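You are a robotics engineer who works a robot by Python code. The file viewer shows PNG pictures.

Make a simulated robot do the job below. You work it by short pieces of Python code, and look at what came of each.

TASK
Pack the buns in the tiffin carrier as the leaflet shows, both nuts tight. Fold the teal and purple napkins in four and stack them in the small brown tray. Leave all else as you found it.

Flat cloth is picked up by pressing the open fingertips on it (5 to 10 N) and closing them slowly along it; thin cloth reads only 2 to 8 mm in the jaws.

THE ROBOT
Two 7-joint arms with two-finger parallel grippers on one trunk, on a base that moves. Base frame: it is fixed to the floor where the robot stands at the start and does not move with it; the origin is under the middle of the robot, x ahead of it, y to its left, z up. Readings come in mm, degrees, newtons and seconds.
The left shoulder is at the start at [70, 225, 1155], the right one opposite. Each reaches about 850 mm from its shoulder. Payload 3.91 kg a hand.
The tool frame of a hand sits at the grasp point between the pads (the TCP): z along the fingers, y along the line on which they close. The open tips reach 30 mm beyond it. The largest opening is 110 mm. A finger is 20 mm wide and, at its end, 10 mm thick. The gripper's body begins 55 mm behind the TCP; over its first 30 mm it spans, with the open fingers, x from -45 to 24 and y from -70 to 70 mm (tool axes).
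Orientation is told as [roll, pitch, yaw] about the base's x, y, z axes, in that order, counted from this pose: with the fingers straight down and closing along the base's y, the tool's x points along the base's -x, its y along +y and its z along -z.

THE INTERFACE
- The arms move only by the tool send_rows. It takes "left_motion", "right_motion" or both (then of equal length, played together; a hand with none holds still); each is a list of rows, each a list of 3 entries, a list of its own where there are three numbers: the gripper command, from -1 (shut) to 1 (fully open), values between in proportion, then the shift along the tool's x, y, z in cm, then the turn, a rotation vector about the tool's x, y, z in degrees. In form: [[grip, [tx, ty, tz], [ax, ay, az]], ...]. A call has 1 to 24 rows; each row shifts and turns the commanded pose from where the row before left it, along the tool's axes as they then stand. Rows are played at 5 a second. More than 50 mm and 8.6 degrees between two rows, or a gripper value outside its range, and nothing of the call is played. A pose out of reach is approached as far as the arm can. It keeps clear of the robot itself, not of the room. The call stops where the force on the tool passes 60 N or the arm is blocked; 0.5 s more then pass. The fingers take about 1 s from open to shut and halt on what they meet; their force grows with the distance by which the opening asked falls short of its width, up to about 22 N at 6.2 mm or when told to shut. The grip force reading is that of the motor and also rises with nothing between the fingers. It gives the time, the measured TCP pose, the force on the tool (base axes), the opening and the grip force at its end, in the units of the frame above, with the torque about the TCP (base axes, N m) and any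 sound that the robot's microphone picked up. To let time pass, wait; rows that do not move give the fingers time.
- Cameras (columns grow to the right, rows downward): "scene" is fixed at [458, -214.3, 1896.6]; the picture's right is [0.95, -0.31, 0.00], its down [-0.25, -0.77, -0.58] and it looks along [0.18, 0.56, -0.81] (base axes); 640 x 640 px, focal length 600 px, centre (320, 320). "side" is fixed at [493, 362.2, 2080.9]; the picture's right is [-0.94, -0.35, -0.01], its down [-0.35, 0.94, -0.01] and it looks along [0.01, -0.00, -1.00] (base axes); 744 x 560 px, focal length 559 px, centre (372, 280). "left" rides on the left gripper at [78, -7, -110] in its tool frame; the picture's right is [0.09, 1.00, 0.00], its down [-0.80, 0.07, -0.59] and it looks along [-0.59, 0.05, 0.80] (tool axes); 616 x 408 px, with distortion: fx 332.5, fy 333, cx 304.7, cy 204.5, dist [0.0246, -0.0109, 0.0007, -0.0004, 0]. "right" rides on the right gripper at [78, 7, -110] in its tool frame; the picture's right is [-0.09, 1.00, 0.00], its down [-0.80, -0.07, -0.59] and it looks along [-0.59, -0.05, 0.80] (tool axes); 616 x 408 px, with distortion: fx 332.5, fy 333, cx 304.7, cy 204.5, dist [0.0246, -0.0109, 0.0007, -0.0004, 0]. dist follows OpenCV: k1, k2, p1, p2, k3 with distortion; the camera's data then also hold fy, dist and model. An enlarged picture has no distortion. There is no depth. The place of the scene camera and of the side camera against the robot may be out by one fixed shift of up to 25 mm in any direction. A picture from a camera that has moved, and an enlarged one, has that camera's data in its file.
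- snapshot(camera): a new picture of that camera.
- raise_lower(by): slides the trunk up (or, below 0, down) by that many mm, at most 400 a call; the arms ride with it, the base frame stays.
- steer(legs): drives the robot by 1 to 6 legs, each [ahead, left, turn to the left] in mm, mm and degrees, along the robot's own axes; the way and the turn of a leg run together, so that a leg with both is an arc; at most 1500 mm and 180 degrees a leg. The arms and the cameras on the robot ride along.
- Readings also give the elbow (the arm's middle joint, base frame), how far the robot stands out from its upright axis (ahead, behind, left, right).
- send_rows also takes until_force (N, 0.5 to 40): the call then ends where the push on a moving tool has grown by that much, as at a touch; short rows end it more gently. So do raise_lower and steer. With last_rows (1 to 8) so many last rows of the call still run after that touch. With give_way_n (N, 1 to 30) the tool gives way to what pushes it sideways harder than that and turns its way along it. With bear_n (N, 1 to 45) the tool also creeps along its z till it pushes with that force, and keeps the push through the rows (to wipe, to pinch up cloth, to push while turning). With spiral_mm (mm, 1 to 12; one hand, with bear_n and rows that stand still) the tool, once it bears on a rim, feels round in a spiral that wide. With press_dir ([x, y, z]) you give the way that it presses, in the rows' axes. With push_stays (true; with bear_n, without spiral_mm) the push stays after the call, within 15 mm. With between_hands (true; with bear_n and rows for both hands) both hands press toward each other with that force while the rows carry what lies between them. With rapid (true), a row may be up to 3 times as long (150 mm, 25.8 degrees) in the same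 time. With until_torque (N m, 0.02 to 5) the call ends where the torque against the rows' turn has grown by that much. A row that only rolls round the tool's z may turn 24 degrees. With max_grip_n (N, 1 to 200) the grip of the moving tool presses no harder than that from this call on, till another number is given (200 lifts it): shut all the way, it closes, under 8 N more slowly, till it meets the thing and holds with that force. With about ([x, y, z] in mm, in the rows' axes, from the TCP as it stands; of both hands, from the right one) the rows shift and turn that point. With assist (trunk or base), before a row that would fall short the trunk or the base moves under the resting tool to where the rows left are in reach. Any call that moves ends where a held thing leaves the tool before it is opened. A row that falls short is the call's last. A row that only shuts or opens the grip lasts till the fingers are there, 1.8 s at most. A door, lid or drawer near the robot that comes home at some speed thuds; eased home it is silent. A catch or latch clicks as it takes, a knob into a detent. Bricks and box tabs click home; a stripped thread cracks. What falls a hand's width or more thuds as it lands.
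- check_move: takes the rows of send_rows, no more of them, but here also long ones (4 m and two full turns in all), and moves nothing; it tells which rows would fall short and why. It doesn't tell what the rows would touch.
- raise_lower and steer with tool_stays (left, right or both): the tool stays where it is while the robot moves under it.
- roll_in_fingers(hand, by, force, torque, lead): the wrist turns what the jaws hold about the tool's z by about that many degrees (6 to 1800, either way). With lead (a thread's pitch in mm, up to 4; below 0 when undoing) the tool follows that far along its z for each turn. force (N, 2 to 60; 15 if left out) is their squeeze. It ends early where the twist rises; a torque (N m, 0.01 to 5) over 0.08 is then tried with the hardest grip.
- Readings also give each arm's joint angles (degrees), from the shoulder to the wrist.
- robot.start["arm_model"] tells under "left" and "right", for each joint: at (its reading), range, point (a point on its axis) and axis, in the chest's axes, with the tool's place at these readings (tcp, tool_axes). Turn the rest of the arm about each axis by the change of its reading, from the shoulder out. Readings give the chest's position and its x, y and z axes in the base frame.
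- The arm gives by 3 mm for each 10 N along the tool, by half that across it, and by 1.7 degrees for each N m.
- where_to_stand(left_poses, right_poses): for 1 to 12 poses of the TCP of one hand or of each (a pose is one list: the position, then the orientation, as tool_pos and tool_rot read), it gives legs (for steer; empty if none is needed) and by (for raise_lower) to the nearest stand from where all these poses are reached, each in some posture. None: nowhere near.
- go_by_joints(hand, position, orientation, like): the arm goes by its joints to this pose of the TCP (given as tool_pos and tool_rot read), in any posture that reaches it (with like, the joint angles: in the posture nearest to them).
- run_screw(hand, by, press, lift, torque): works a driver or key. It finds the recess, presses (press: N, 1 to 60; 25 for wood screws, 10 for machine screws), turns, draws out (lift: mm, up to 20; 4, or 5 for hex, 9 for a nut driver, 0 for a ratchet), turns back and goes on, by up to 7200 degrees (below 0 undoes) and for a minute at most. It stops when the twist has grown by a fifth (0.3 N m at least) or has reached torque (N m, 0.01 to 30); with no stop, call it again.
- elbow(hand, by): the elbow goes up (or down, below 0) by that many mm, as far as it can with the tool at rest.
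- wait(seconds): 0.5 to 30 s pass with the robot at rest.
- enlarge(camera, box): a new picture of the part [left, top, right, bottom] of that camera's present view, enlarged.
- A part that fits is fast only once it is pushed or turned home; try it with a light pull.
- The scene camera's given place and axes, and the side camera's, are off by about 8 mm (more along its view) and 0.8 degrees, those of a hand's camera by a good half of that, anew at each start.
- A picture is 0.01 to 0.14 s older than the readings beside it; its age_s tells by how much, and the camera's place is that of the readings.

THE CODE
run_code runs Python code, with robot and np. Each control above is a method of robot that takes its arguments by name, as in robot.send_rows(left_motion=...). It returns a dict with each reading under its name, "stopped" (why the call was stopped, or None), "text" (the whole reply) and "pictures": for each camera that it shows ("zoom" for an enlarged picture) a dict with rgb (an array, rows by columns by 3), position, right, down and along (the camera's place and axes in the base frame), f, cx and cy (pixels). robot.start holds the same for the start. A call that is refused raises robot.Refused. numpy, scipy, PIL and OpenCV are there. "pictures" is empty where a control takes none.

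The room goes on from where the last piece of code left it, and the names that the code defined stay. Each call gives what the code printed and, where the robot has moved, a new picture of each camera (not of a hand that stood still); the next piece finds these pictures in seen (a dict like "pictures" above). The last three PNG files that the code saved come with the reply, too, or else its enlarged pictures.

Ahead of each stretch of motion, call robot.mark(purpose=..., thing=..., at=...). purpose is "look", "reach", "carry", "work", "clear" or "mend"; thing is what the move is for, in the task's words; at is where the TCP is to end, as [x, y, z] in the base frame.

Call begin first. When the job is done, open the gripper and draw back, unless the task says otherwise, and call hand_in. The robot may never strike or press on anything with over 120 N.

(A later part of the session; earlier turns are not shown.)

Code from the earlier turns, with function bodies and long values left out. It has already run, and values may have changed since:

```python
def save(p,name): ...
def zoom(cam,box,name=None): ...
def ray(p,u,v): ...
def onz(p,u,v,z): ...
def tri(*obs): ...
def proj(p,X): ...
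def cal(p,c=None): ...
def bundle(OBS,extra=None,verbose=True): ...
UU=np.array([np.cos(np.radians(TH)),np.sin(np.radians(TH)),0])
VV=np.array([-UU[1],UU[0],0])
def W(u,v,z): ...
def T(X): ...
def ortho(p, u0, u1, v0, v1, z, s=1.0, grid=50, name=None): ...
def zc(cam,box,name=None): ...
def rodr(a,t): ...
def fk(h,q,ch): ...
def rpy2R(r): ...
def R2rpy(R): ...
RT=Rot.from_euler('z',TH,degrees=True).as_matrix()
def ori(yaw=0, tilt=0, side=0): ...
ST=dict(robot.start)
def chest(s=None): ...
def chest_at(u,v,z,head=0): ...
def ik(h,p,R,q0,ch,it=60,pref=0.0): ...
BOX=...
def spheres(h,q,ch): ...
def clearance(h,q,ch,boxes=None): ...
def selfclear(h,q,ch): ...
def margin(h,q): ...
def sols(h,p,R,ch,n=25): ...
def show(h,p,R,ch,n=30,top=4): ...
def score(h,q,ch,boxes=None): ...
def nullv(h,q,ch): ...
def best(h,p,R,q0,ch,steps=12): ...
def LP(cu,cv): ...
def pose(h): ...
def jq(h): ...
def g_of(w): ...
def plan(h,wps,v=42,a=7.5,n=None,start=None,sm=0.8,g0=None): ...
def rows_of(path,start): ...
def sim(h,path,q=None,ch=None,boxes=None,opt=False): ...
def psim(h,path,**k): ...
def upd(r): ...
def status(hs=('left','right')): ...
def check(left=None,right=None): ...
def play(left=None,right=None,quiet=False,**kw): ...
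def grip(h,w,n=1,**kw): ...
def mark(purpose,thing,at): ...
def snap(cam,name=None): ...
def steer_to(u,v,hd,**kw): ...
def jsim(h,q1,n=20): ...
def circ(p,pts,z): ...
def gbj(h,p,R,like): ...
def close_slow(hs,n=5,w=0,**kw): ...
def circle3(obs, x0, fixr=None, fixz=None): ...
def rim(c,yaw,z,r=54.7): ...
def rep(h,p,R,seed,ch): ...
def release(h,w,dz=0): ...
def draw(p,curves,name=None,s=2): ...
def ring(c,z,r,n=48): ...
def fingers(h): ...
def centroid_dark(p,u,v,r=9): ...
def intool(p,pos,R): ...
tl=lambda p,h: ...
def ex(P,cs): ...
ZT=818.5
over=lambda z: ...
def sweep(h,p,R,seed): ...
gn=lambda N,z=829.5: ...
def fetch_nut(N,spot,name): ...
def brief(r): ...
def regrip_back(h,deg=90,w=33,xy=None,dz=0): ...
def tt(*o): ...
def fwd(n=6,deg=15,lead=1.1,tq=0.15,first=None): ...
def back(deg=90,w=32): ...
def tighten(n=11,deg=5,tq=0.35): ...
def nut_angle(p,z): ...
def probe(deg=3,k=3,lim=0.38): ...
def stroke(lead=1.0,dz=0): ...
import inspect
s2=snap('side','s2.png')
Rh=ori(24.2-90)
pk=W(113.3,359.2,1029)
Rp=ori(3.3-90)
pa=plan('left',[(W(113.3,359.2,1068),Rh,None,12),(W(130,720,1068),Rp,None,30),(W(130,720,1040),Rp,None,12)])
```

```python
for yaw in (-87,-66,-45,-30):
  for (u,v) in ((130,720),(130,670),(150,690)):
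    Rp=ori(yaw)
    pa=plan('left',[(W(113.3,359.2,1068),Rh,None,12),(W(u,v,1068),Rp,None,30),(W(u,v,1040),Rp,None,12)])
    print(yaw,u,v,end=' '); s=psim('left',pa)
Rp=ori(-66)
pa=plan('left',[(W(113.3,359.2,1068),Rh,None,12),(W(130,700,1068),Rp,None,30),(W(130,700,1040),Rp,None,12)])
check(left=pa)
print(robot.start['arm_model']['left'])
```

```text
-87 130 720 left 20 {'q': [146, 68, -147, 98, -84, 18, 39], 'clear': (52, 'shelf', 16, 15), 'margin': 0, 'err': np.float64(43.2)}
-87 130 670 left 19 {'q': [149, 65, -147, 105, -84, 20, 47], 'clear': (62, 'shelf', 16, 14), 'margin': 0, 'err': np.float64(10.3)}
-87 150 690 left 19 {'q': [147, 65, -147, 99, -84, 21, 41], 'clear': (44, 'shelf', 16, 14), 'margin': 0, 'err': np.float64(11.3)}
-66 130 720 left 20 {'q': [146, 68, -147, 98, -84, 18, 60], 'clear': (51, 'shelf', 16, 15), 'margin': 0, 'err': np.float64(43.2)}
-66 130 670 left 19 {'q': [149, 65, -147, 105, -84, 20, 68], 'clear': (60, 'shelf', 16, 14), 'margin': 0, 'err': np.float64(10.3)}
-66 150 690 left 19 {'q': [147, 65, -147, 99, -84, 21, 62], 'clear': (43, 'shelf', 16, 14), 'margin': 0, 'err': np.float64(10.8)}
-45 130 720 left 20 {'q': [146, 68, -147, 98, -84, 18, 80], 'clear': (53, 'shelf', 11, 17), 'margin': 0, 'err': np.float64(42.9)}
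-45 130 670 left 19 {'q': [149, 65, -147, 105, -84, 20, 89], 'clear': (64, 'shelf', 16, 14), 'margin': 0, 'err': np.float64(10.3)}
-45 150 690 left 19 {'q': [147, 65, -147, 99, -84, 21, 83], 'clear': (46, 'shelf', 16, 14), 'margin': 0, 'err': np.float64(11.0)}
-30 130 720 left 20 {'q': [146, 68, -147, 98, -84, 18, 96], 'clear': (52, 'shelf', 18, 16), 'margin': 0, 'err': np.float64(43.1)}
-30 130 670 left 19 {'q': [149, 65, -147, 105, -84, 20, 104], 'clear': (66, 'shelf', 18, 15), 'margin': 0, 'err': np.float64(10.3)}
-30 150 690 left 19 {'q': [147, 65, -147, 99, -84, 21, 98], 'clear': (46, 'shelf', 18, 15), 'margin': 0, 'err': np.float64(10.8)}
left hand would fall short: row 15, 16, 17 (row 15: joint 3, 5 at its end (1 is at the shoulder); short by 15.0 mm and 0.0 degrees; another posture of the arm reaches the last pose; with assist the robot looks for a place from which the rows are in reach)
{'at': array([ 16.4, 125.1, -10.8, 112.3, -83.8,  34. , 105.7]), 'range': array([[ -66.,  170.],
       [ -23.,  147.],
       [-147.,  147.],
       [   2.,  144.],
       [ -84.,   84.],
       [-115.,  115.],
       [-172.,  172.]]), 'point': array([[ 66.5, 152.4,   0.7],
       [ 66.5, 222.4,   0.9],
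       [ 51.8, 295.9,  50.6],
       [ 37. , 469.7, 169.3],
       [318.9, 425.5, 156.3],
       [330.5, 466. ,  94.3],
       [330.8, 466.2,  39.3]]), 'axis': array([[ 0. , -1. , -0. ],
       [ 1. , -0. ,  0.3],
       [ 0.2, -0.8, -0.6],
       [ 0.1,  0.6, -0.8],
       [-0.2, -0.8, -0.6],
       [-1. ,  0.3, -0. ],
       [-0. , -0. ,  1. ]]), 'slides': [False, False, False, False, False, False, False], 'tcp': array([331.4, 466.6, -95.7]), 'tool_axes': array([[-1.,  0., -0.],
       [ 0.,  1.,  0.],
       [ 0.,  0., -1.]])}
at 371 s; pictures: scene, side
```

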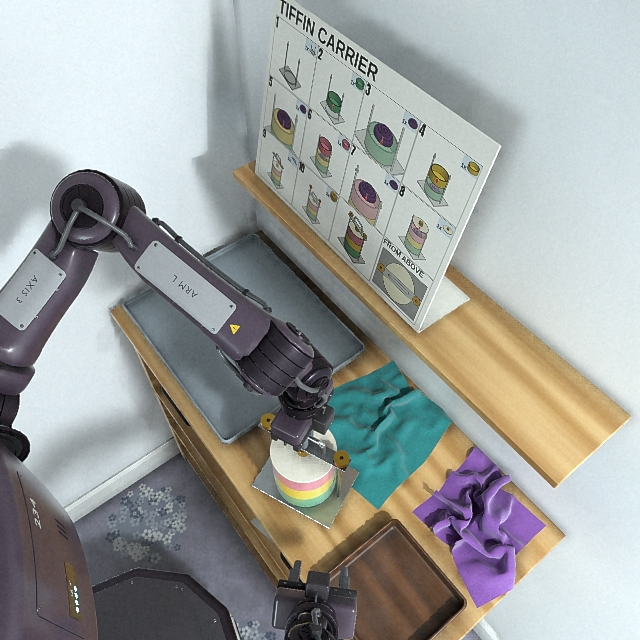

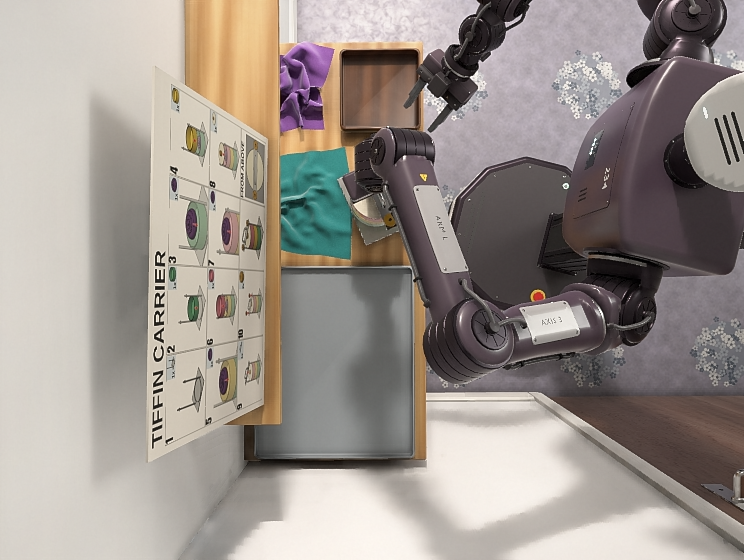

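```python
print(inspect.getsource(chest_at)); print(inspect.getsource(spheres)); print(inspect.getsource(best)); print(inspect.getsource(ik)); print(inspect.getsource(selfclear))
print(ST)
c,Rc=chest(); print(T(c))
```

```text
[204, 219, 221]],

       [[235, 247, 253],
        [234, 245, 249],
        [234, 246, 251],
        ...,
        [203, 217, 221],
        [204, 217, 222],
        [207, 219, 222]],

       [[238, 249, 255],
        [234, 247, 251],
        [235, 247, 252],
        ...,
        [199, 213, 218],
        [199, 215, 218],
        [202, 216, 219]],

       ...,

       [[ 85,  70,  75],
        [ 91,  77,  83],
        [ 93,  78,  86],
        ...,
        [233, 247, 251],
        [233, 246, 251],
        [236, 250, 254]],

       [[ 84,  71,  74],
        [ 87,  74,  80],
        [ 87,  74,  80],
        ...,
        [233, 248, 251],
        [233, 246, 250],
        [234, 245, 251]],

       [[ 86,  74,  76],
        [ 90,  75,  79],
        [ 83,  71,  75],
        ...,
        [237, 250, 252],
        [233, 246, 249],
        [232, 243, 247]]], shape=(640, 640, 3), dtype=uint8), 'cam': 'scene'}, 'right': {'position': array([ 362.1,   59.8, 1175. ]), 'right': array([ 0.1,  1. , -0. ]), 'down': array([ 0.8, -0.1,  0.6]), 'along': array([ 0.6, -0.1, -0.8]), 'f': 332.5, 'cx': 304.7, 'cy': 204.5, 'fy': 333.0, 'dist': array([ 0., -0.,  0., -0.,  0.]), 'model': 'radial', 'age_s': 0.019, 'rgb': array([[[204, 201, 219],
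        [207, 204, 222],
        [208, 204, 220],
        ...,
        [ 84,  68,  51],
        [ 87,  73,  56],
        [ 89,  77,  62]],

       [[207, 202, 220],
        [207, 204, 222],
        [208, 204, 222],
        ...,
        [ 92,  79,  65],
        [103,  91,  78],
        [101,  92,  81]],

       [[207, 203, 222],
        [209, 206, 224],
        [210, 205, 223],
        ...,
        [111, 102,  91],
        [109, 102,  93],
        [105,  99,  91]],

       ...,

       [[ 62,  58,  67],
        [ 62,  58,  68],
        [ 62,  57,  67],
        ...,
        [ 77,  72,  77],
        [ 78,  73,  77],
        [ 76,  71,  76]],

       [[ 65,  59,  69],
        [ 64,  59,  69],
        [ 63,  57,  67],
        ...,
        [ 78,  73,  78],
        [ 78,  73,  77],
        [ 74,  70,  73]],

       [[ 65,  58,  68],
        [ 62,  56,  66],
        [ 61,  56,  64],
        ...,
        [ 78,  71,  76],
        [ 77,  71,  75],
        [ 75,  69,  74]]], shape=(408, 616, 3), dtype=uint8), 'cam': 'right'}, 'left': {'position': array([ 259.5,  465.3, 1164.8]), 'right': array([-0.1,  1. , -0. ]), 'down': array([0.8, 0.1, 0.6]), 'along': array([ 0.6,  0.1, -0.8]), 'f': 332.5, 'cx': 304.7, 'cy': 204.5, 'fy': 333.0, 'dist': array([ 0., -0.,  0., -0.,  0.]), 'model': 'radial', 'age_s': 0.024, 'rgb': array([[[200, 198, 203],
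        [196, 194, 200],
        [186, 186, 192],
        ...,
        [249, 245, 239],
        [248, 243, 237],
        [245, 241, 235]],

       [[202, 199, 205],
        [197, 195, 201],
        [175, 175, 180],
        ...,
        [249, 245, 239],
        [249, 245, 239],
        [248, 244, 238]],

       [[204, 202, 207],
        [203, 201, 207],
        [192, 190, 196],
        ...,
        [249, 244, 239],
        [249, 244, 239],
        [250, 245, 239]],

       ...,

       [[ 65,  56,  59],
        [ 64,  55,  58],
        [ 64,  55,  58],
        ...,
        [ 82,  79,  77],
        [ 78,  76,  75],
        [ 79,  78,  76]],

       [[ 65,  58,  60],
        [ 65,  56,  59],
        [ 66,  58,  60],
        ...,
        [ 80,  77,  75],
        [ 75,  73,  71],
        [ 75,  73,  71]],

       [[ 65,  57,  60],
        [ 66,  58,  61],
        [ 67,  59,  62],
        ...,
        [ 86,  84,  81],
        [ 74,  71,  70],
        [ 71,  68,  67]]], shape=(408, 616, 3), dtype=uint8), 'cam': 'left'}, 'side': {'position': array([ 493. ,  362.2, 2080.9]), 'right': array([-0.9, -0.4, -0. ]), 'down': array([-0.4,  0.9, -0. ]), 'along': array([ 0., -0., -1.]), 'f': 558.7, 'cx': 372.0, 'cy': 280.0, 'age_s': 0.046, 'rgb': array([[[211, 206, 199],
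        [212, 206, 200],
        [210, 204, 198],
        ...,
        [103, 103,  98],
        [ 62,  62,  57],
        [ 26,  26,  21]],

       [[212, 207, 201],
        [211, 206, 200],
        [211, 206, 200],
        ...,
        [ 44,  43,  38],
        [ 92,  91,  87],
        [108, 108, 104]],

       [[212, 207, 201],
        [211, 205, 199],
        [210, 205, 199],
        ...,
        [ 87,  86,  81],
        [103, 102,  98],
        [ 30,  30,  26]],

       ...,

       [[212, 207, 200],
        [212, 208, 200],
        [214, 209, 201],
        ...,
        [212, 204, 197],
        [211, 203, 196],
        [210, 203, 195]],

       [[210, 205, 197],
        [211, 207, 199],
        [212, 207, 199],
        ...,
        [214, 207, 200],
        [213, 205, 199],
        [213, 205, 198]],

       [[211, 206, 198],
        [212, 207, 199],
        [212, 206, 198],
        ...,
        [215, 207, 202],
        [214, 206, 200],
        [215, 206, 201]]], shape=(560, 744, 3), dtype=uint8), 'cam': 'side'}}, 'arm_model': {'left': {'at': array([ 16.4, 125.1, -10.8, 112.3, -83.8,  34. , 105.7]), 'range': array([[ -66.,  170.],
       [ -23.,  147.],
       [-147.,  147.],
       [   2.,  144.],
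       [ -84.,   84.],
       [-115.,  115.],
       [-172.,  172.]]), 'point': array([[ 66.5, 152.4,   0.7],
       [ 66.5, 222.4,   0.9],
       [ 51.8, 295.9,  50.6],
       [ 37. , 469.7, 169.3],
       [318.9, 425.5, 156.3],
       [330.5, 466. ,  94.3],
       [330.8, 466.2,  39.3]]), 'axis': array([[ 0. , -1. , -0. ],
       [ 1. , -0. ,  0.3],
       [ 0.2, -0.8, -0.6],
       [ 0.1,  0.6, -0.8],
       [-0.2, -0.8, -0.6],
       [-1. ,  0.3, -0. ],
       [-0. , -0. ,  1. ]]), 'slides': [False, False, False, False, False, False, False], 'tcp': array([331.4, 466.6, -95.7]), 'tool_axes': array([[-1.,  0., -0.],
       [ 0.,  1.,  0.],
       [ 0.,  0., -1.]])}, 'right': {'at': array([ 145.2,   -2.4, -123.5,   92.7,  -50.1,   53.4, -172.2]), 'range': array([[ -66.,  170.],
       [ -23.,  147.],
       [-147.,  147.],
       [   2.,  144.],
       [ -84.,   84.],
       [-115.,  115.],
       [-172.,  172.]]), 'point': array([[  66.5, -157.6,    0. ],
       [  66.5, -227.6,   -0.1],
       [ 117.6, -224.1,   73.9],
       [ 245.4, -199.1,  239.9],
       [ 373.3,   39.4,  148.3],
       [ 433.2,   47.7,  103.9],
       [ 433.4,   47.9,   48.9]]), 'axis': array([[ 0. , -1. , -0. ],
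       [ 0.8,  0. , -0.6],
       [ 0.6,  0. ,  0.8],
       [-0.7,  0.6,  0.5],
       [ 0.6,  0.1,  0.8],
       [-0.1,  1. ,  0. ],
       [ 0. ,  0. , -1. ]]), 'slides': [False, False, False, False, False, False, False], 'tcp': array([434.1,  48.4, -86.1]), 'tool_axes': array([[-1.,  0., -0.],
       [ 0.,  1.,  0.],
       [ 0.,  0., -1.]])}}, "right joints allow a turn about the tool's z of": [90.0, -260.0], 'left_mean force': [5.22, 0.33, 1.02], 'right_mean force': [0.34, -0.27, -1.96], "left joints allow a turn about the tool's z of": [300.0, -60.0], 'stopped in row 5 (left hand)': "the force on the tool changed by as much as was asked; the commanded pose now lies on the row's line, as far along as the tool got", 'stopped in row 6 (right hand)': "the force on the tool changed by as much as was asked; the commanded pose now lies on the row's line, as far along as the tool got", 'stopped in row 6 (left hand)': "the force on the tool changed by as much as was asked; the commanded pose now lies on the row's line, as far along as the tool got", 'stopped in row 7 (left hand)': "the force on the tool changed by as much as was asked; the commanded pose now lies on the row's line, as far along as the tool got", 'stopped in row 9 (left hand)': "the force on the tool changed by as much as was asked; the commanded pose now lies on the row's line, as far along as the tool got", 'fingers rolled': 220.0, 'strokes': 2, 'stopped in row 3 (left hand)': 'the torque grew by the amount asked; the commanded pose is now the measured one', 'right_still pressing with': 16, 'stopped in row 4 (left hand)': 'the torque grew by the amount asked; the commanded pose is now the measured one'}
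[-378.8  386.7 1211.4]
at 371 s; pictures: none, as the robot has not moved
```

```python
def tr(h,wps,ch,q,start):
    pa=plan(h,wps,start=start,g0=0); s=sim(h,pa,q=q,ch=ch)
    sc=min(selfclear(h,x,ch) for x in s['qs'])
    return s,sc,(pa[-1][0],pa[-1][1])
c0,Rc0=chest()
for (cu,cv,cz,hd) in [(-400,370,1211,0),(-440,370,1211,0),(-400,370,1251,0),(-440,370,1251,0),(-420,400,1251,0),(-420,400,1211,0)]:
    ch=chest_at(cu,cv,cz,hd); print('stand',cu,cv,cz,hd)
    q,_,_=ik('left',W(113,359,1029+40),Rh,jq('left'),(c0+[0,0,cz-1211],Rc0))
    x,R,_,_=fk('left',q,ch); print('  after steer',T(x))
    s,sc,e=tr('left',[(W(140,750,1062),ori(-60),None,30),(W(140,750,1033),ori(-60),None)],ch,q,(x,R)); print('  park',s['q'],s['clear'],s['margin'],s['err'],sc)
    s,sc,e=tr('left',[(W(140,750,1075),ori(-60),None,30),(W(140,560,1075),ori(-80),None),(W(202,465,900),ori(-90,15),None),(W(202,465,851),ori(-90,15),None)],ch,s['qs'][-1],e); print('  L teal',s['q'],s['clear'],s['margin'],s['err'],sc)
    s,sc,e=tr('left',[(W(40,465,1090),ori(-90,15),None,30),(W(160,465,960),ori(-90,15),None),(W(40,465,870),ori(-90,15),None)],ch,s['qs'][-1],e); print('  L fold',s['q'],s['clear'],s['margin'],s['err'],sc)
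    q=jq('right'); x,R,_,_=fk('right',q,ch); print('  R after steer',T(x))
    s,sc,e=tr('right',[(W(202,265,900),ori(90,15),None),(W(202,265,851),ori(90,15),None)],ch,q,(x,R)); print('  R teal',s['q'],s['clear'],s['margin'],s['err'],sc)
    s,sc,e=tr('right',[(W(40,265,1090),ori(90,15),None,30),(W(160,265,960),ori(90,15),None),(W(40,265,870),ori(90,15),None)],ch,s['qs'][-1],e); print('  R fold',s['q'],s['clear'],s['margin'],s['err'],sc)
```

```text
stand -400 370 1211 0
  after steer [  83.9  464.9 1070.7]
  park [132, 41, -147, 80, -70, 34, 59] (59, 'shelf', 16, 10) 0 0.1 160
  L teal [98, 14, -132, 63, -42, 32, 60] (35, 'shelf', 11, 10) 0 0.4 176
  L fold [107, 34, -129, 108, -44, 10, 72] (59, 'shelf', 10, 0) 15 0.3 177
  R after steer [ 25.9 269.4 946. ]
  R teal [85, 19, -105, 56, -65, 17, 40] (33, 'shelf', 12, 6) 17 0.3 166
  R fold [86, 42, -102, 106, -64, 1, 62] (43, 'shelf', 12, 1) 0 0.3 203
stand -440 370 1211 0
  after steer [  43.9  464.9 1070.7]
  park [125, 34, -147, 67, -69, 40, 56] (60, 'shelf', 16, 10) 0 0.1 160
  L teal [93, 7, -134, 46, -43, 41, 56] (34, 'shelf', 11, 10) 0 0.4 166
  L fold [104, 31, -126, 99, -46, 14, 68] (65, 'shelf', 10, 1) 14 0.4 180
  R after steer [-14.1 269.4 946. ]
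  R teal [85, 7, -111, 33, -65, 28, 33] (39, 'shelf', 12, 6) 17 0.4 167
  R fold [87, 38, -102, 96, -64, 4, 58] (48, 'shelf', 12, 1) 0 0.3 181
stand -400 370 1251 0
  after steer [  84.1  464.9 1070.7]
  park [127, 42, -147, 81, -65, 31, 62] (59, 'shelf', 16, 10) 0 0.1 169
  L teal [93, 12, -134, 59, -38, 32, 60] (35, 'shelf', 11, 10) 0 0.4 184
  L fold [102, 32, -131, 104, -39, 7, 71] (57, 'shelf', 10, 1) 14 0.2 184
  R after steer [ 25.9 269.4 986. ]
  R teal [81, 16, -107, 51, -61, 17, 39] (32, 'shelf', 12, 6) 18 0.3 166
  R fold [80, 41, -101, 102, -61, -3, 58] (43, 'shelf', 12, 1) 2 0.3 196
stand -440 370 1251 0
  after steer [  44.1  464.9 1070.7]
  park [122, 35, -147, 68, -64, 37, 59] (60, 'shelf', 16, 10) 0 0.1 169
  L teal [88, 4, -137, 40, -39, 42, 57] (34, 'shelf', 11, 10) 0 0.3 172
  L fold [100, 29, -129, 95, -41, 12, 67] (65, 'shelf', 10, 1) 11 0.3 175
  R after steer [-14.1 269.4 986. ]
  R teal [80, 2, -116, 25, -61, 32, 32] (38, 'shelf', 12, 6) 18 0.5 164
  R fold [79, 37, -99, 92, -63, 0, 53] (47, 'shelf', 12, 1) 0 0.3 171
stand -420 400 1251 0
  after steer [  64.1  494.9 1070.7]
  park [125, 36, -147, 78, -62, 34, 66] (60, 'shelf', 16, 9) 0 0.1 169
  L teal [90, 4, -136, 49, -37, 37, 62] (36, 'shelf', 11, 10) 0 0.3 168
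  L fold [101, 25, -130, 99, -39, 10, 73] (63, 'shelf', 10, 1) 12 0.4 176
  R after steer [  5.9 299.4 986. ]
  R teal [82, 14, -109, 42, -61, 23, 33] (35, 'shelf', 12, 6) 18 0.3 167
  R fold [81, 44, -101, 98, -61, 0, 53] (45, 'shelf', 12, 1) 1 0.3 193
stand -420 400 1211 0
  after steer [  63.9  494.9 1070.7]
  park [130, 35, -147, 77, -67, 37, 64] (60, 'shelf', 16, 9) 0 0.1 160
  L teal [96, 7, -134, 54, -41, 37, 62] (36, 'shelf', 11, 10) 0 0.4 159
  L fold [106, 27, -128, 102, -43, 12, 75] (64, 'shelf', 10, 1) 14 0.3 177
  R after steer [  5.9 299.4 946. ]
  R teal [86, 17, -107, 48, -65, 22, 34] (36, 'shelf', 12, 6) 16 0.4 167
  R fold [88, 45, -104, 102, -63, 4, 57] (46, 'shelf', 12, 1) 0 0.3 201
at 371 s; pictures: none, as the robot has not moved
```

```python
mark('carry','tiffin carrier',W(140,750,1034))
r=upd(robot.raise_lower(by=40)); print(r['stopped']); status(['left'])
if r['stopped'] is None and 5<r['left_width']<10:
    steer_to(-390,365,0); status()
pa=plan('left',[(W(140,750,1066),ori(-60),None,30),(W(140,750,1042),ori(-60),None,12)])
s=psim('left',pa); check(left=pa)
```

```text
None
left T [ 113.5  358.6 1070.5] rpy [ -0.1  -0.5 -65.7] w 0.0 gf 17.6 F [ 1.5 -0.8  0.1] M [0.33, 0.12, -0.04] q [126, 22, -123, 100, -66, 30, 113] (79, 'shelf', 16)
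left 18 {'q': [143, 74, -147, 94, -84, 13, 58], 'clear': (47, 'shelf', 16, 13), 'margin': 0, 'err': np.float64(23.7)}
left hand would fall short: row 13, 14, 15 (row 13: joint 3, 5 at its end (1 is at the shoulder); short by 17.0 mm and 0.0 degrees; another posture of the arm reaches the last pose; with assist the robot looks for a place from which the rows are in reach)
at 372 s; pictures: scene, right, left, side
```

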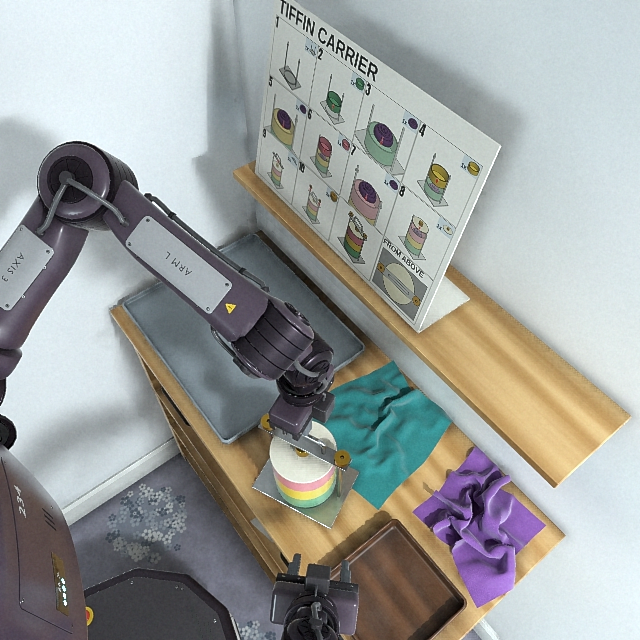

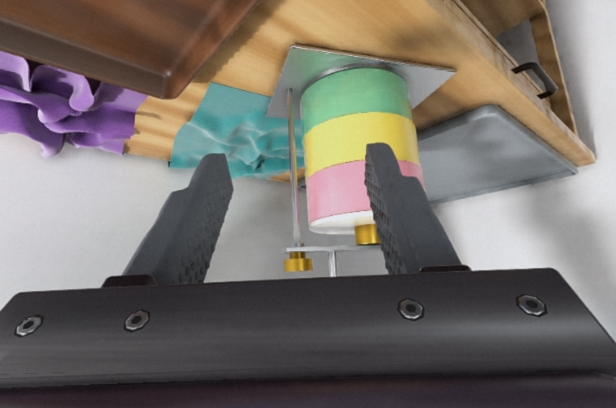

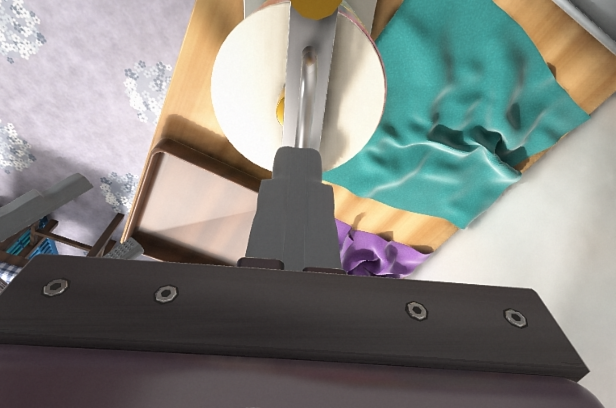

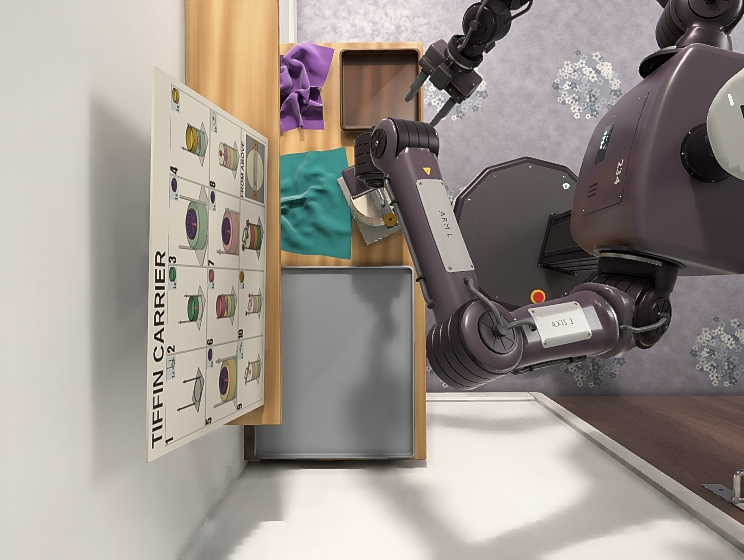

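```python
print(r['text'][:1500])
zs=zc('scene',[250,400,370,540],'z1.png'); zr=zc('right',[260,180,420,300],'z2.png'); zl=zc('left',[200,0,400,200],'z3.png')
print(zs['rgb'].shape,zr['rgb'].shape)
```

```text
t: 371.7
left_tool_pos: [560.0, 177.7, 1070.5]
left_tool_rot: [-0.1, -0.5, -45.5]
left_ft_force: [1.7, -0.2, 0.1]
left_ft_torque: [0.27, 0.23, -0.04]
left_width: 0.0
left_gripper_force: 17.6
left_joint angles: [126.4, 21.8, -122.6, 99.8, -66.3, 29.8, 113.4]
left_elbow: [354.0, 384.0, 1414.0]
right_tool_pos: [523.8, -20.5, 983.0]
right_tool_rot: [0.7, -41.2, 64.6]
right_ft_force: [0.6, 1.0, -0.9]
right_ft_torque: [-0.17, 0.01, 0.32]
right_width: 60.3
right_gripper_force: 0.1
right_joint angles: [76.7, 67.6, -91.0, 128.5, -40.7, -9.5, 82.8]
right_elbow: [332.0, -438.0, 1222.0]
trunk travel left (down, up): [-747.0, 193.0]
robot x, y, heading: [84.0, 33.8, 5.5]
stands out: [550.0, 260.0, 390.0, 560.0]
chest position: [88.5, 33.2, 1252.9]
chest axes: [[0.9947, 0.1029, -0.0043], [-0.1029, 0.9947, 0.0008], [0.0043, -0.0004, 1.0]]
(640, 640, 3) (411, 616, 3)
at 372 s; pictures: z1.png, z2.png, z3.png
```

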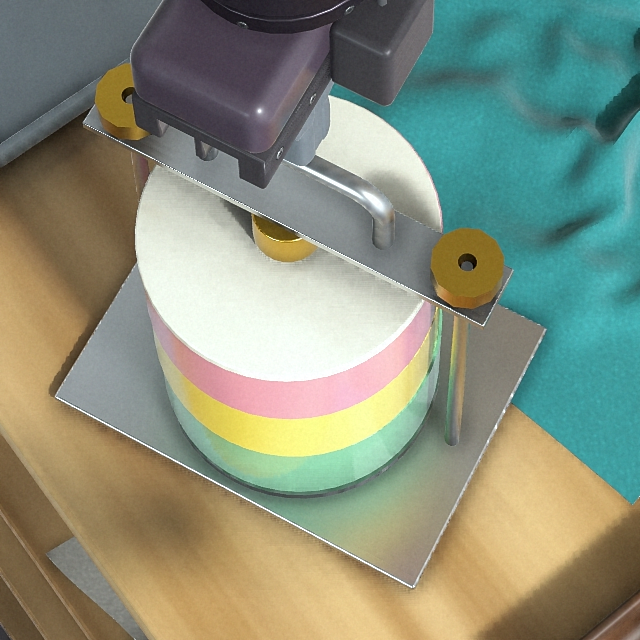

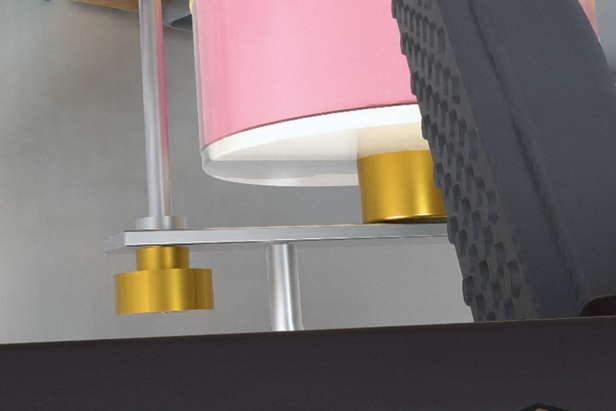

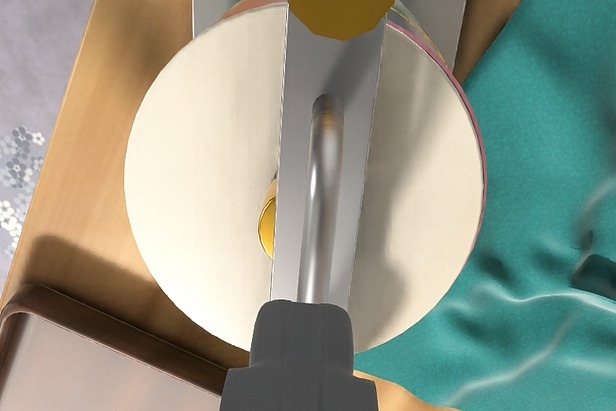

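```python
print(tt((zs,383,243),(zr,281,245)))
print('nut top',tt((zs,467,262),(zr,164,312)))
zb=tt((zs,383,243),(zr,281,245))[0][2]
print('left foot',T(onz(cal(zl),328,104,zb)),T(onz(cal(zs),205,152,zb)))
print('bar corners',[T(onz(cal(zs),a,b,zb)) for a,b in ((484,322),(513,268),(84,123))])
print('plate',[T(onz(cal(zs),a,b,ZT+3)) for a,b in ((55,399),(414,586),(546,328))])
def ohook(psi,phi,h='left'):
    # fingers point along heading psi (table), phi below level; close vertically; camera on left ('left') or right
    return ori(psi-90,0,-(90-phi)) if h=='left' else ori(psi+90,0,(90-phi))
for h in ('left','right'):
    R=ohook(24,20,h); print(h,np.round(RT.T@R,2))
```

```text
(array([127.6, 325.9, 985.9]), [0.2, 0.2])
nut top (array([ 142.3,  297.1, 1001.8]), [0.0, 0.0])
left foot [ 98.1 394.2 985.9] [ 98.1 392.7 985.9]
bar corners [array([137.8, 281.1, 985.9]), array([158.5, 290.3, 985.9]), array([ 69.7, 428.9, 985.9])]
plate [array([ 26.3, 407.8, 821.5]), array([ 95.3, 260.6, 821.5]), array([203.3, 309.7, 821.5])]
left [[-0.4  0.3  0.9]
 [ 0.9  0.1  0.4]
 [ 0.   0.9 -0.3]]
right [[ 0.4 -0.3  0.9]
 [-0.9 -0.1  0.4]
 [ 0.  -0.9 -0.3]]
at 372 s; pictures: none, as the robot has not moved
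```

```python
HCc=W(113.0,359.5,1017.2)
def hookp(c,R,d=10): return c-R[:,2]*d
c0,Rc0=chest()
for name,ch in (('now',chest()),('new',chest_at(-390,365,1252,0)),('new2',chest_at(-400,330,1252,0))):
  for phi in (15,25):
    Rk=ohook(24.2,phi); q=jq('left'); x,R,_,_=fk('left',q,ch)
    s,sc,e=tr('left',[(hookp(HCc,Rk,85)+[0,0,25],Rk,None),(hookp(HCc,Rk,55),Rk,None),(hookp(HCc,Rk),Rk,None)],ch,q,(x,R)); print(name,phi,'L hook',s['q'],s['clear'],s['margin'],s['err'],sc)
    for psi in (10,):
        R2=ohook(psi,phi)
        s2,sc,e2=tr('left',[(hookp(HCc+[0,0,35],Rk),Rk,None),(hookp(W(160,750,1052),R2),R2,None),(hookp(W(160,750,1022),R2),R2,None)],ch,s['qs'][-1],e); print('     park',s2['q'],s2['clear'],s2['margin'],s2['err'],sc)
    Rk=ohook(24.2,phi,'right'); q=jq('right'); x,R,_,_=fk('right',q,ch)
    s,sc,e=tr('right',[(hookp(HCc,Rk,85)+[0,0,0],Rk,None),(hookp(HCc,Rk,55),Rk,None),(hookp(HCc,Rk),Rk,None)],ch,q,(x,R)); print(name,phi,'R hook',s['q'],s['clear'],s['margin'],s['err'],sc)
    R2=ohook(45,phi,'right')
    s2,sc,e2=tr('right',[(hookp(HCc+[0,0,35],Rk),Rk,None),(hookp(W(160,750,1052),R2),R2,None),(hookp(W(160,750,1022),R2),R2,None)],ch,s['qs'][-1],e); print('     park',s2['q'],s2['clear'],s2['margin'],s2['err'],sc)
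```

```text
now 15 L hook [124, -23, -141, 109, -84, -12, 161] (82, 'shelf', 16, 0) 0 73.4 35
     park [137, -3, -147, 144, -84, -20, 172] (163, 'shelf', 16, 1) 0 266.7 25
now 15 R hook [72, 31, -112, 116, 28, -46, -24] (149, 'table', 16, 15) 8 0.2 50
     park [55, -23, -92, 51, 11, -26, -34] (95, 'table', 16, 10) 0 229.3 12
now 25 L hook [124, -23, -137, 108, -84, -7, 159] (83, 'shelf', 16, 0) 0 26.3 37
     park [91, 117, -122, 132, 8, -39, -6] (18, 'lwall', 3, 9) 0 19.2 68
now 25 R hook [82, 30, -108, 118, -3, -50, 4] (166, 'table', 16, 14) 9 0.5 84
     park [42, -23, -61, 57, -5, -55, -57] (59, 'table', 16, 11) 0 289.2 -58
new 15 L hook [119, -23, -133, 100, -84, -26, 146] (102, 'shelf', 16, 0) 0 82.6 31
     park [107, 86, -146, 119, 30, -40, -10] (18, 'lwall', 3, 11) 0 61.6 79
new 15 R hook [76, 40, -120, 122, 44, -53, -29] (149, 'table', 16, 14) 4 0.4 27
     park [63, -23, -92, 50, 6, -30, -20] (143, 'shelf', 15, 10) 0 0.9 88
new 25 L hook [119, -23, -130, 99, -84, -20, 145] (102, 'shelf', 16, 0) 0 40.3 31
     park [121, 90, -147, 121, 1, -40, 4] (16, 'lwall', 3, 12) 0 23.5 80
new 25 R hook [86, 42, -114, 125, 1, -58, 7] (166, 'table', 16, 14) 4 0.4 72
     park [62, -23, -80, 51, -9, -36, -24] (127, 'shelf', 15, 10) 0 18.6 98
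new2 15 L hook [119, -23, -137, 102, -84, -26, 150] (112, 'shelf', 16, 0) 0 65.2 35
     park [110, 89, -147, 115, 25, -34, -7] (52, 'lwall', 3, 11) 0 44.4 86
new2 15 R hook [88, 29, -129, 118, 39, -60, -12] (149, 'table', 16, 14) 5 0.4 49
     park [40, -23, -57, 43, 24, -25, -77] (77, 'table', 16, 12) 0 284.9 40
new2 25 L hook [120, -23, -134, 101, -84, -20, 148] (111, 'shelf', 16, 0) 0 21.1 35
     park [123, 92, -147, 116, -2, -34, 3] (51, 'lwall', 3, 11) 0 4.5 89
new2 25 R hook [93, 31, -117, 120, -9, -59, 25] (166, 'table', 16, 14) 9 0.5 84
     park [45, -23, -57, 52, 12, -50, -66] (68, 'shelf', 17, 11) 0 290.8 56
at 372 s; pictures: none, as the robot has not moved
```

```python
ch=chest()
def both_clear(qL,qR,ch=None):
    ch=ch or chest(); A=spheres('left',qL,ch); B=spheres('right',qR,ch)
    return round(float((np.linalg.norm(A[:,None,:3]-B[None,:,:3],axis=2)-A[:,None,3]-B[None,:,3]).min()))
def tipP(u,v,z,R): return W(u,v,z)-R[:,2]*30
for phi in (15,20):
    Rk=ohook(24.2,phi,'right'); q=jq('right'); x,R=pose('right')
    s,sc,e=tr('right',[(hookp(HCc,Rk,75),Rk,None),(hookp(HCc,Rk),Rk,None)],ch,q,(x,R)); print(phi,'R hook',s['q'],s['clear'],s['margin'],s['err'],sc)
    for (u,v,psi) in ((170,130,10),(190,150,24),(150,150,0)):
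        R2=ohook(psi,phi,'right')
        s2,sc,e2=tr('right',[(hookp(HCc+[0,0,45],Rk),Rk,None),(hookp(W(u,v,1062),R2),R2,None)],ch,s['qs'][-1],e); print('   aside',u,v,psi,s2['q'],s2['clear'],s2['margin'],s2['err'],sc)
        R3=ohook(8,phi,'right')
        s3,sc,e3=tr('right',[(hookp(W(230,390,1062),R3),R3,None),(hookp(W(348,412,1045),R3),R3,None),(hookp(W(348,412,1017),R3),R3,None)],ch,s2['qs'][-1],e2); print('      place',s3['q'],s3['clear'],s3['margin'],s3['err'],sc)
x,R=pose('left'); Rd=ori(-25,20)
s,sc,e=tr('left',[(W(130,450,1075),ori(-50,8),None),(W(150,545,1000),ori(-35,15),None)],ch,jq('left'),(x,R)); print('L wait',s['q'],s['clear'],s['margin'],s['err'],sc)
s,sc,e=tr('left',[(tipP(205,365,860,Rd),Rd,None),(tipP(208,365,822,Rd),Rd,None),(tipP(50,365,822,Rd),Rd,None)],ch,s['qs'][-1],e); print('L drag',s['q'],s['clear'],s['margin'],s['err'],sc)
```

```text
15 R hook [74, 30, -113, 116, 29, -47, -22] (149, 'table', 16, 15) 9 0.2 59
   aside 170 130 10 [81, 60, -106, 117, 11, -33, -8] (144, 'shelf', 17, 8) 22 0.3 107
      place [72, -7, -98, 54, 5, -40, -3] (42, 'shelf', 17, 9) 16 0.4 140
   aside 190 150 24 [83, 58, -106, 110, 6, -14, -7] (124, 'shelf', 17, 8) 23 0.3 107
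      place [73, -7, -99, 54, 4, -40, -1] (43, 'shelf', 17, 8) 16 0.3 141
   aside 150 150 0 [78, 55, -107, 122, 20, -52, -13] (158, 'table', 16, 0) 20 0.2 107
      place [70, -7, -95, 54, 6, -40, -7] (43, 'shelf', 17, 8) 16 0.3 138
20 R hook [78, 31, -111, 118, 14, -50, -10] (157, 'table', 16, 14) 10 0.2 76
   aside 170 130 10 [84, 60, -104, 118, -1, -34, -1] (137, 'shelf', 17, 8) 21 0.4 118
      place [76, -7, -98, 54, -6, -40, 7] (35, 'shelf', 17, 9) 16 0.4 145
   aside 190 150 24 [86, 58, -104, 110, -3, -15, -3] (117, 'shelf', 17, 8) 23 0.3 118
      place [76, -7, -99, 54, -7, -39, 7] (35, 'shelf', 17, 8) 16 0.3 146
   aside 150 150 0 [82, 56, -103, 123, 0, -53, 2] (155, 'shelf', 17, 8) 20 0.3 118
      place [75, -7, -97, 54, -6, -40, 4] (35, 'shelf', 17, 8) 16 0.3 144
L wait [128, 62, -136, 115, -59, 4, 118] (69, 'shelf', 16, 2) 11 0.3 174
L drag [96, 26, -129, 115, -48, -29, 161] (77, 'table', 16, 10) 11 0.3 119
at 372 s; pictures: none, as the robot has not moved
```

```python
Rk=ohook(24.2,17,'right')
pl=plan('left',[(W(130,450,1075),ori(-50,8),g_of(30)),(W(150,545,1000),ori(-35,15),g_of(70))])
pr=plan('right',[(hookp(HCc,Rk,85)+[0,0,-3],Rk,g_of(22)),(hookp(HCc,Rk,55),Rk,g_of(22),20)])
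sl=psim('left',pl); sr=psim('right',pr)
n=max(len(pl),len(pr)); print([both_clear(sl['qs'][min(i,len(pl)-1)],sr['qs'][min(i,len(pr)-1)]) for i in range(n)])
check(left=pl,right=pr)
mark('mend','tiffin carrier handle',hookp(HCc,Rk))
play(left=pl,right=pr)
pr_=snap('right'); zs=zc('scene',[230,380,390,540],'z1.png')
hd=VV*np.cos(np.radians(24.2))-UU*np.sin(np.radians(24.2))
draw(cal(pr_),[np.array([HCc+hd*t for t in (-30,0,30)]),np.array([HCc+hd*t+[0,0,-31.3] for t in (-37,0,37)])],'z2.png')
```

```text
left 8 {'q': [128, 62, -136, 115, -59, 4, 118], 'clear': (69, 'shelf', 16, 2), 'margin': 11, 'err': np.float64(0.3)}
right 15 {'q': [76, 36, -115, 126, 29, -50, -25], 'clear': (167, 'table', 16, 14), 'margin': 8, 'err': np.float64(0.3)}
[148, 161, 180, 198, 215, 228, 234, 229, 217, 205, 194, 184, 171, 159, 155]
every row is in reach
stopped: None ["left joints allow a turn about the tool's z of: [290.0, -50.0]", "right joints allow a turn about the tool's z of: [270.0, -180.0]"]
left T [149.9 545.2 999.8] rpy [  0.3 -14.6 -35.3] w 69.4 gf 0.1 F [ 0.7  0.3 -0.9] M [0.1, 0.09, 0.1] q [121, 65, -126, 115, -65, 1, 117] (93, 'lwall', 3)
right T [  64.1  338.7 1033.6] rpy [-72.7   0.3 114.4] w 22.2 gf 0.1 F [ 1.9  2.4 -4. ] M [0.03, -0.39, -0.13] q [75, 37, -115, 127, 29, -50, -26] (169, 'table', 16)
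at 376 s; pictures: scene, right, left, side, z1.png, z2.png
```

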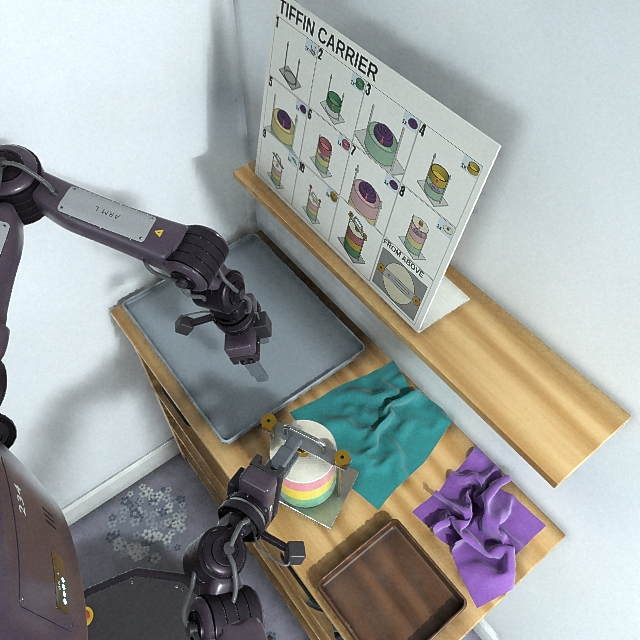

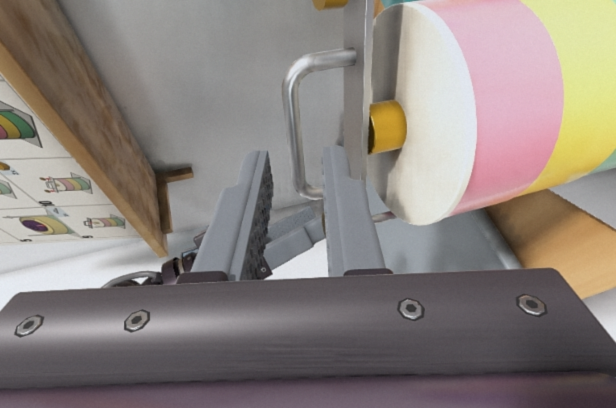

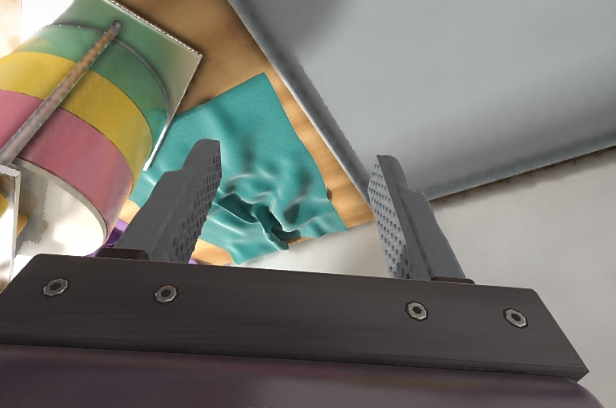

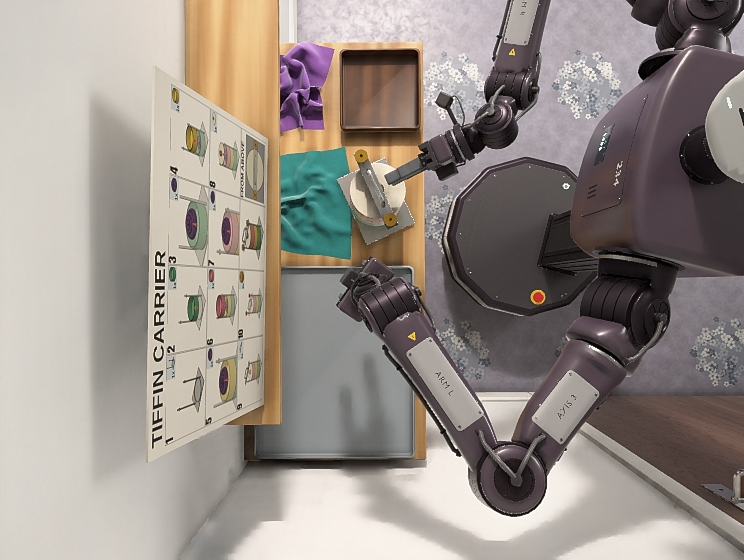

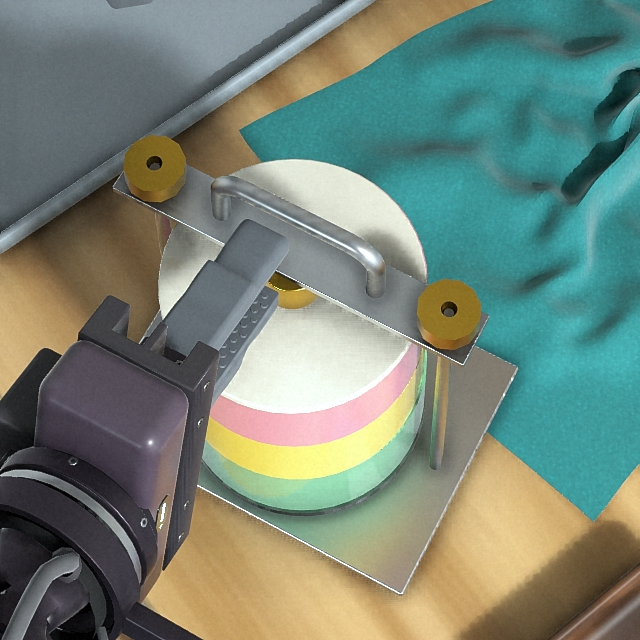

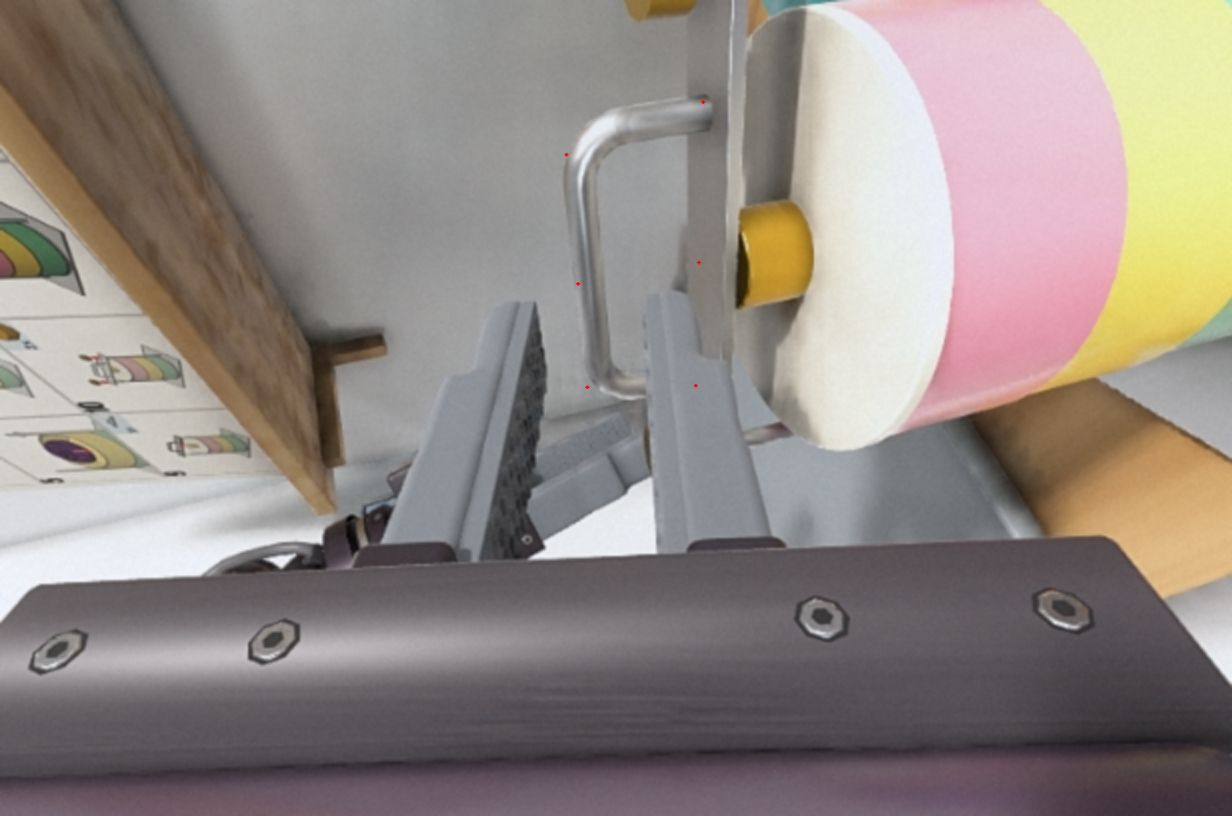

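```python
p,R=pose('right'); cp=cal(pr_)
nrm=UU*np.cos(np.radians(24.2))+VV*np.sin(np.radians(24.2))
def onpl(cp,a,b,P,n):
    o,d=ray(cp,a,b); return o+d*((P-o)@n)/(d@n)
for nm,(a,b) in dict(h1=(584,200),h2=(590,280),h3=(596,350),foot=(708,113)).items():
    X=onpl(cp,a/2,b/2,HCc,nrm); print(nm,T(X),np.round(R.T@(X-p),1))
print(tt((zs,375,291),(pr_,354,56.5)))
print('nuts',T(onz(cal(zs),154,163,1001.8)),T(onz(cal(zs),449,309,1001.8)))
```

```text
h1 [ 121.3  341.1 1017.4] [21.3 -0.2 55.5]
h2 [ 112.8  359.8 1017.8] [ 0.8 -0.7 55.5]
h3 [ 104.3  378.8 1017.9] [-20.   -0.9  55.4]
foot [127.5 327.3 986. ] [36.3 29.9 64.9]
(array([127.9, 326.8, 985.9]), [0.6, 0.6])
nuts [  85.9  420.9 1001.8] [ 142.5  297.1 1001.8]
at 376 s; pictures: none, as the robot has not moved
```

```python
HCc=W(113.3,359.5,1017.5)
mark('reach','tiffin carrier handle',hookp(HCc,Rk,8))
r=play(right=plan('right',[(hookp(HCc,Rk,8),Rk,None,12)],sm=0.5))
if r['stopped'] is None:
    close_slow(['right'],n=2)
    R2=ohook(12,17,'right')
    mark('carry','tiffin carrier',hookp(W(170,135,1064),R2,8))
    r=play(right=plan('right',[(hookp(HCc+[0,0,46],Rk,8),Rk,None,9)],sm=0.7))
```

```text
stopped: None ["right joints allow a turn about the tool's z of: [270.0, -200.0]"]
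right T [ 106.3  357.  1019.8] rpy [-73.    0.1 114.4] w 22.2 gf 0.0 F [ 1.8  0.5 -2.3] M [-0.2, -0.27, 0.28] q [74, 32, -110, 118, 23, -47, -20] (153, 'table', 16)
None
right T [ 106.8  356.5 1020. ] rpy [-73.4   0.3 114.5] w 7.4 gf 21.6 F [ 2.3 -0.6 -0.6] M [-0.18, -0.43, 0.07] q [74, 32, -111, 117, 24, -47, -21] (153, 'table', 16)
stopped: None ["right joints allow a turn about the tool's z of: [260.0, -230.0]"]
right T [ 106.2  356.4 1064.9] rpy [-72.8  -0.3 113.9] w 7.2 gf 21.4 F [  1.5   0.9 -19.7] M [0.13, -0.59, 0.08] q [76, 34, -103, 122, 10, -51, -12] (195, 'shelf', 17)
at 381 s; pictures: scene, right, side
```

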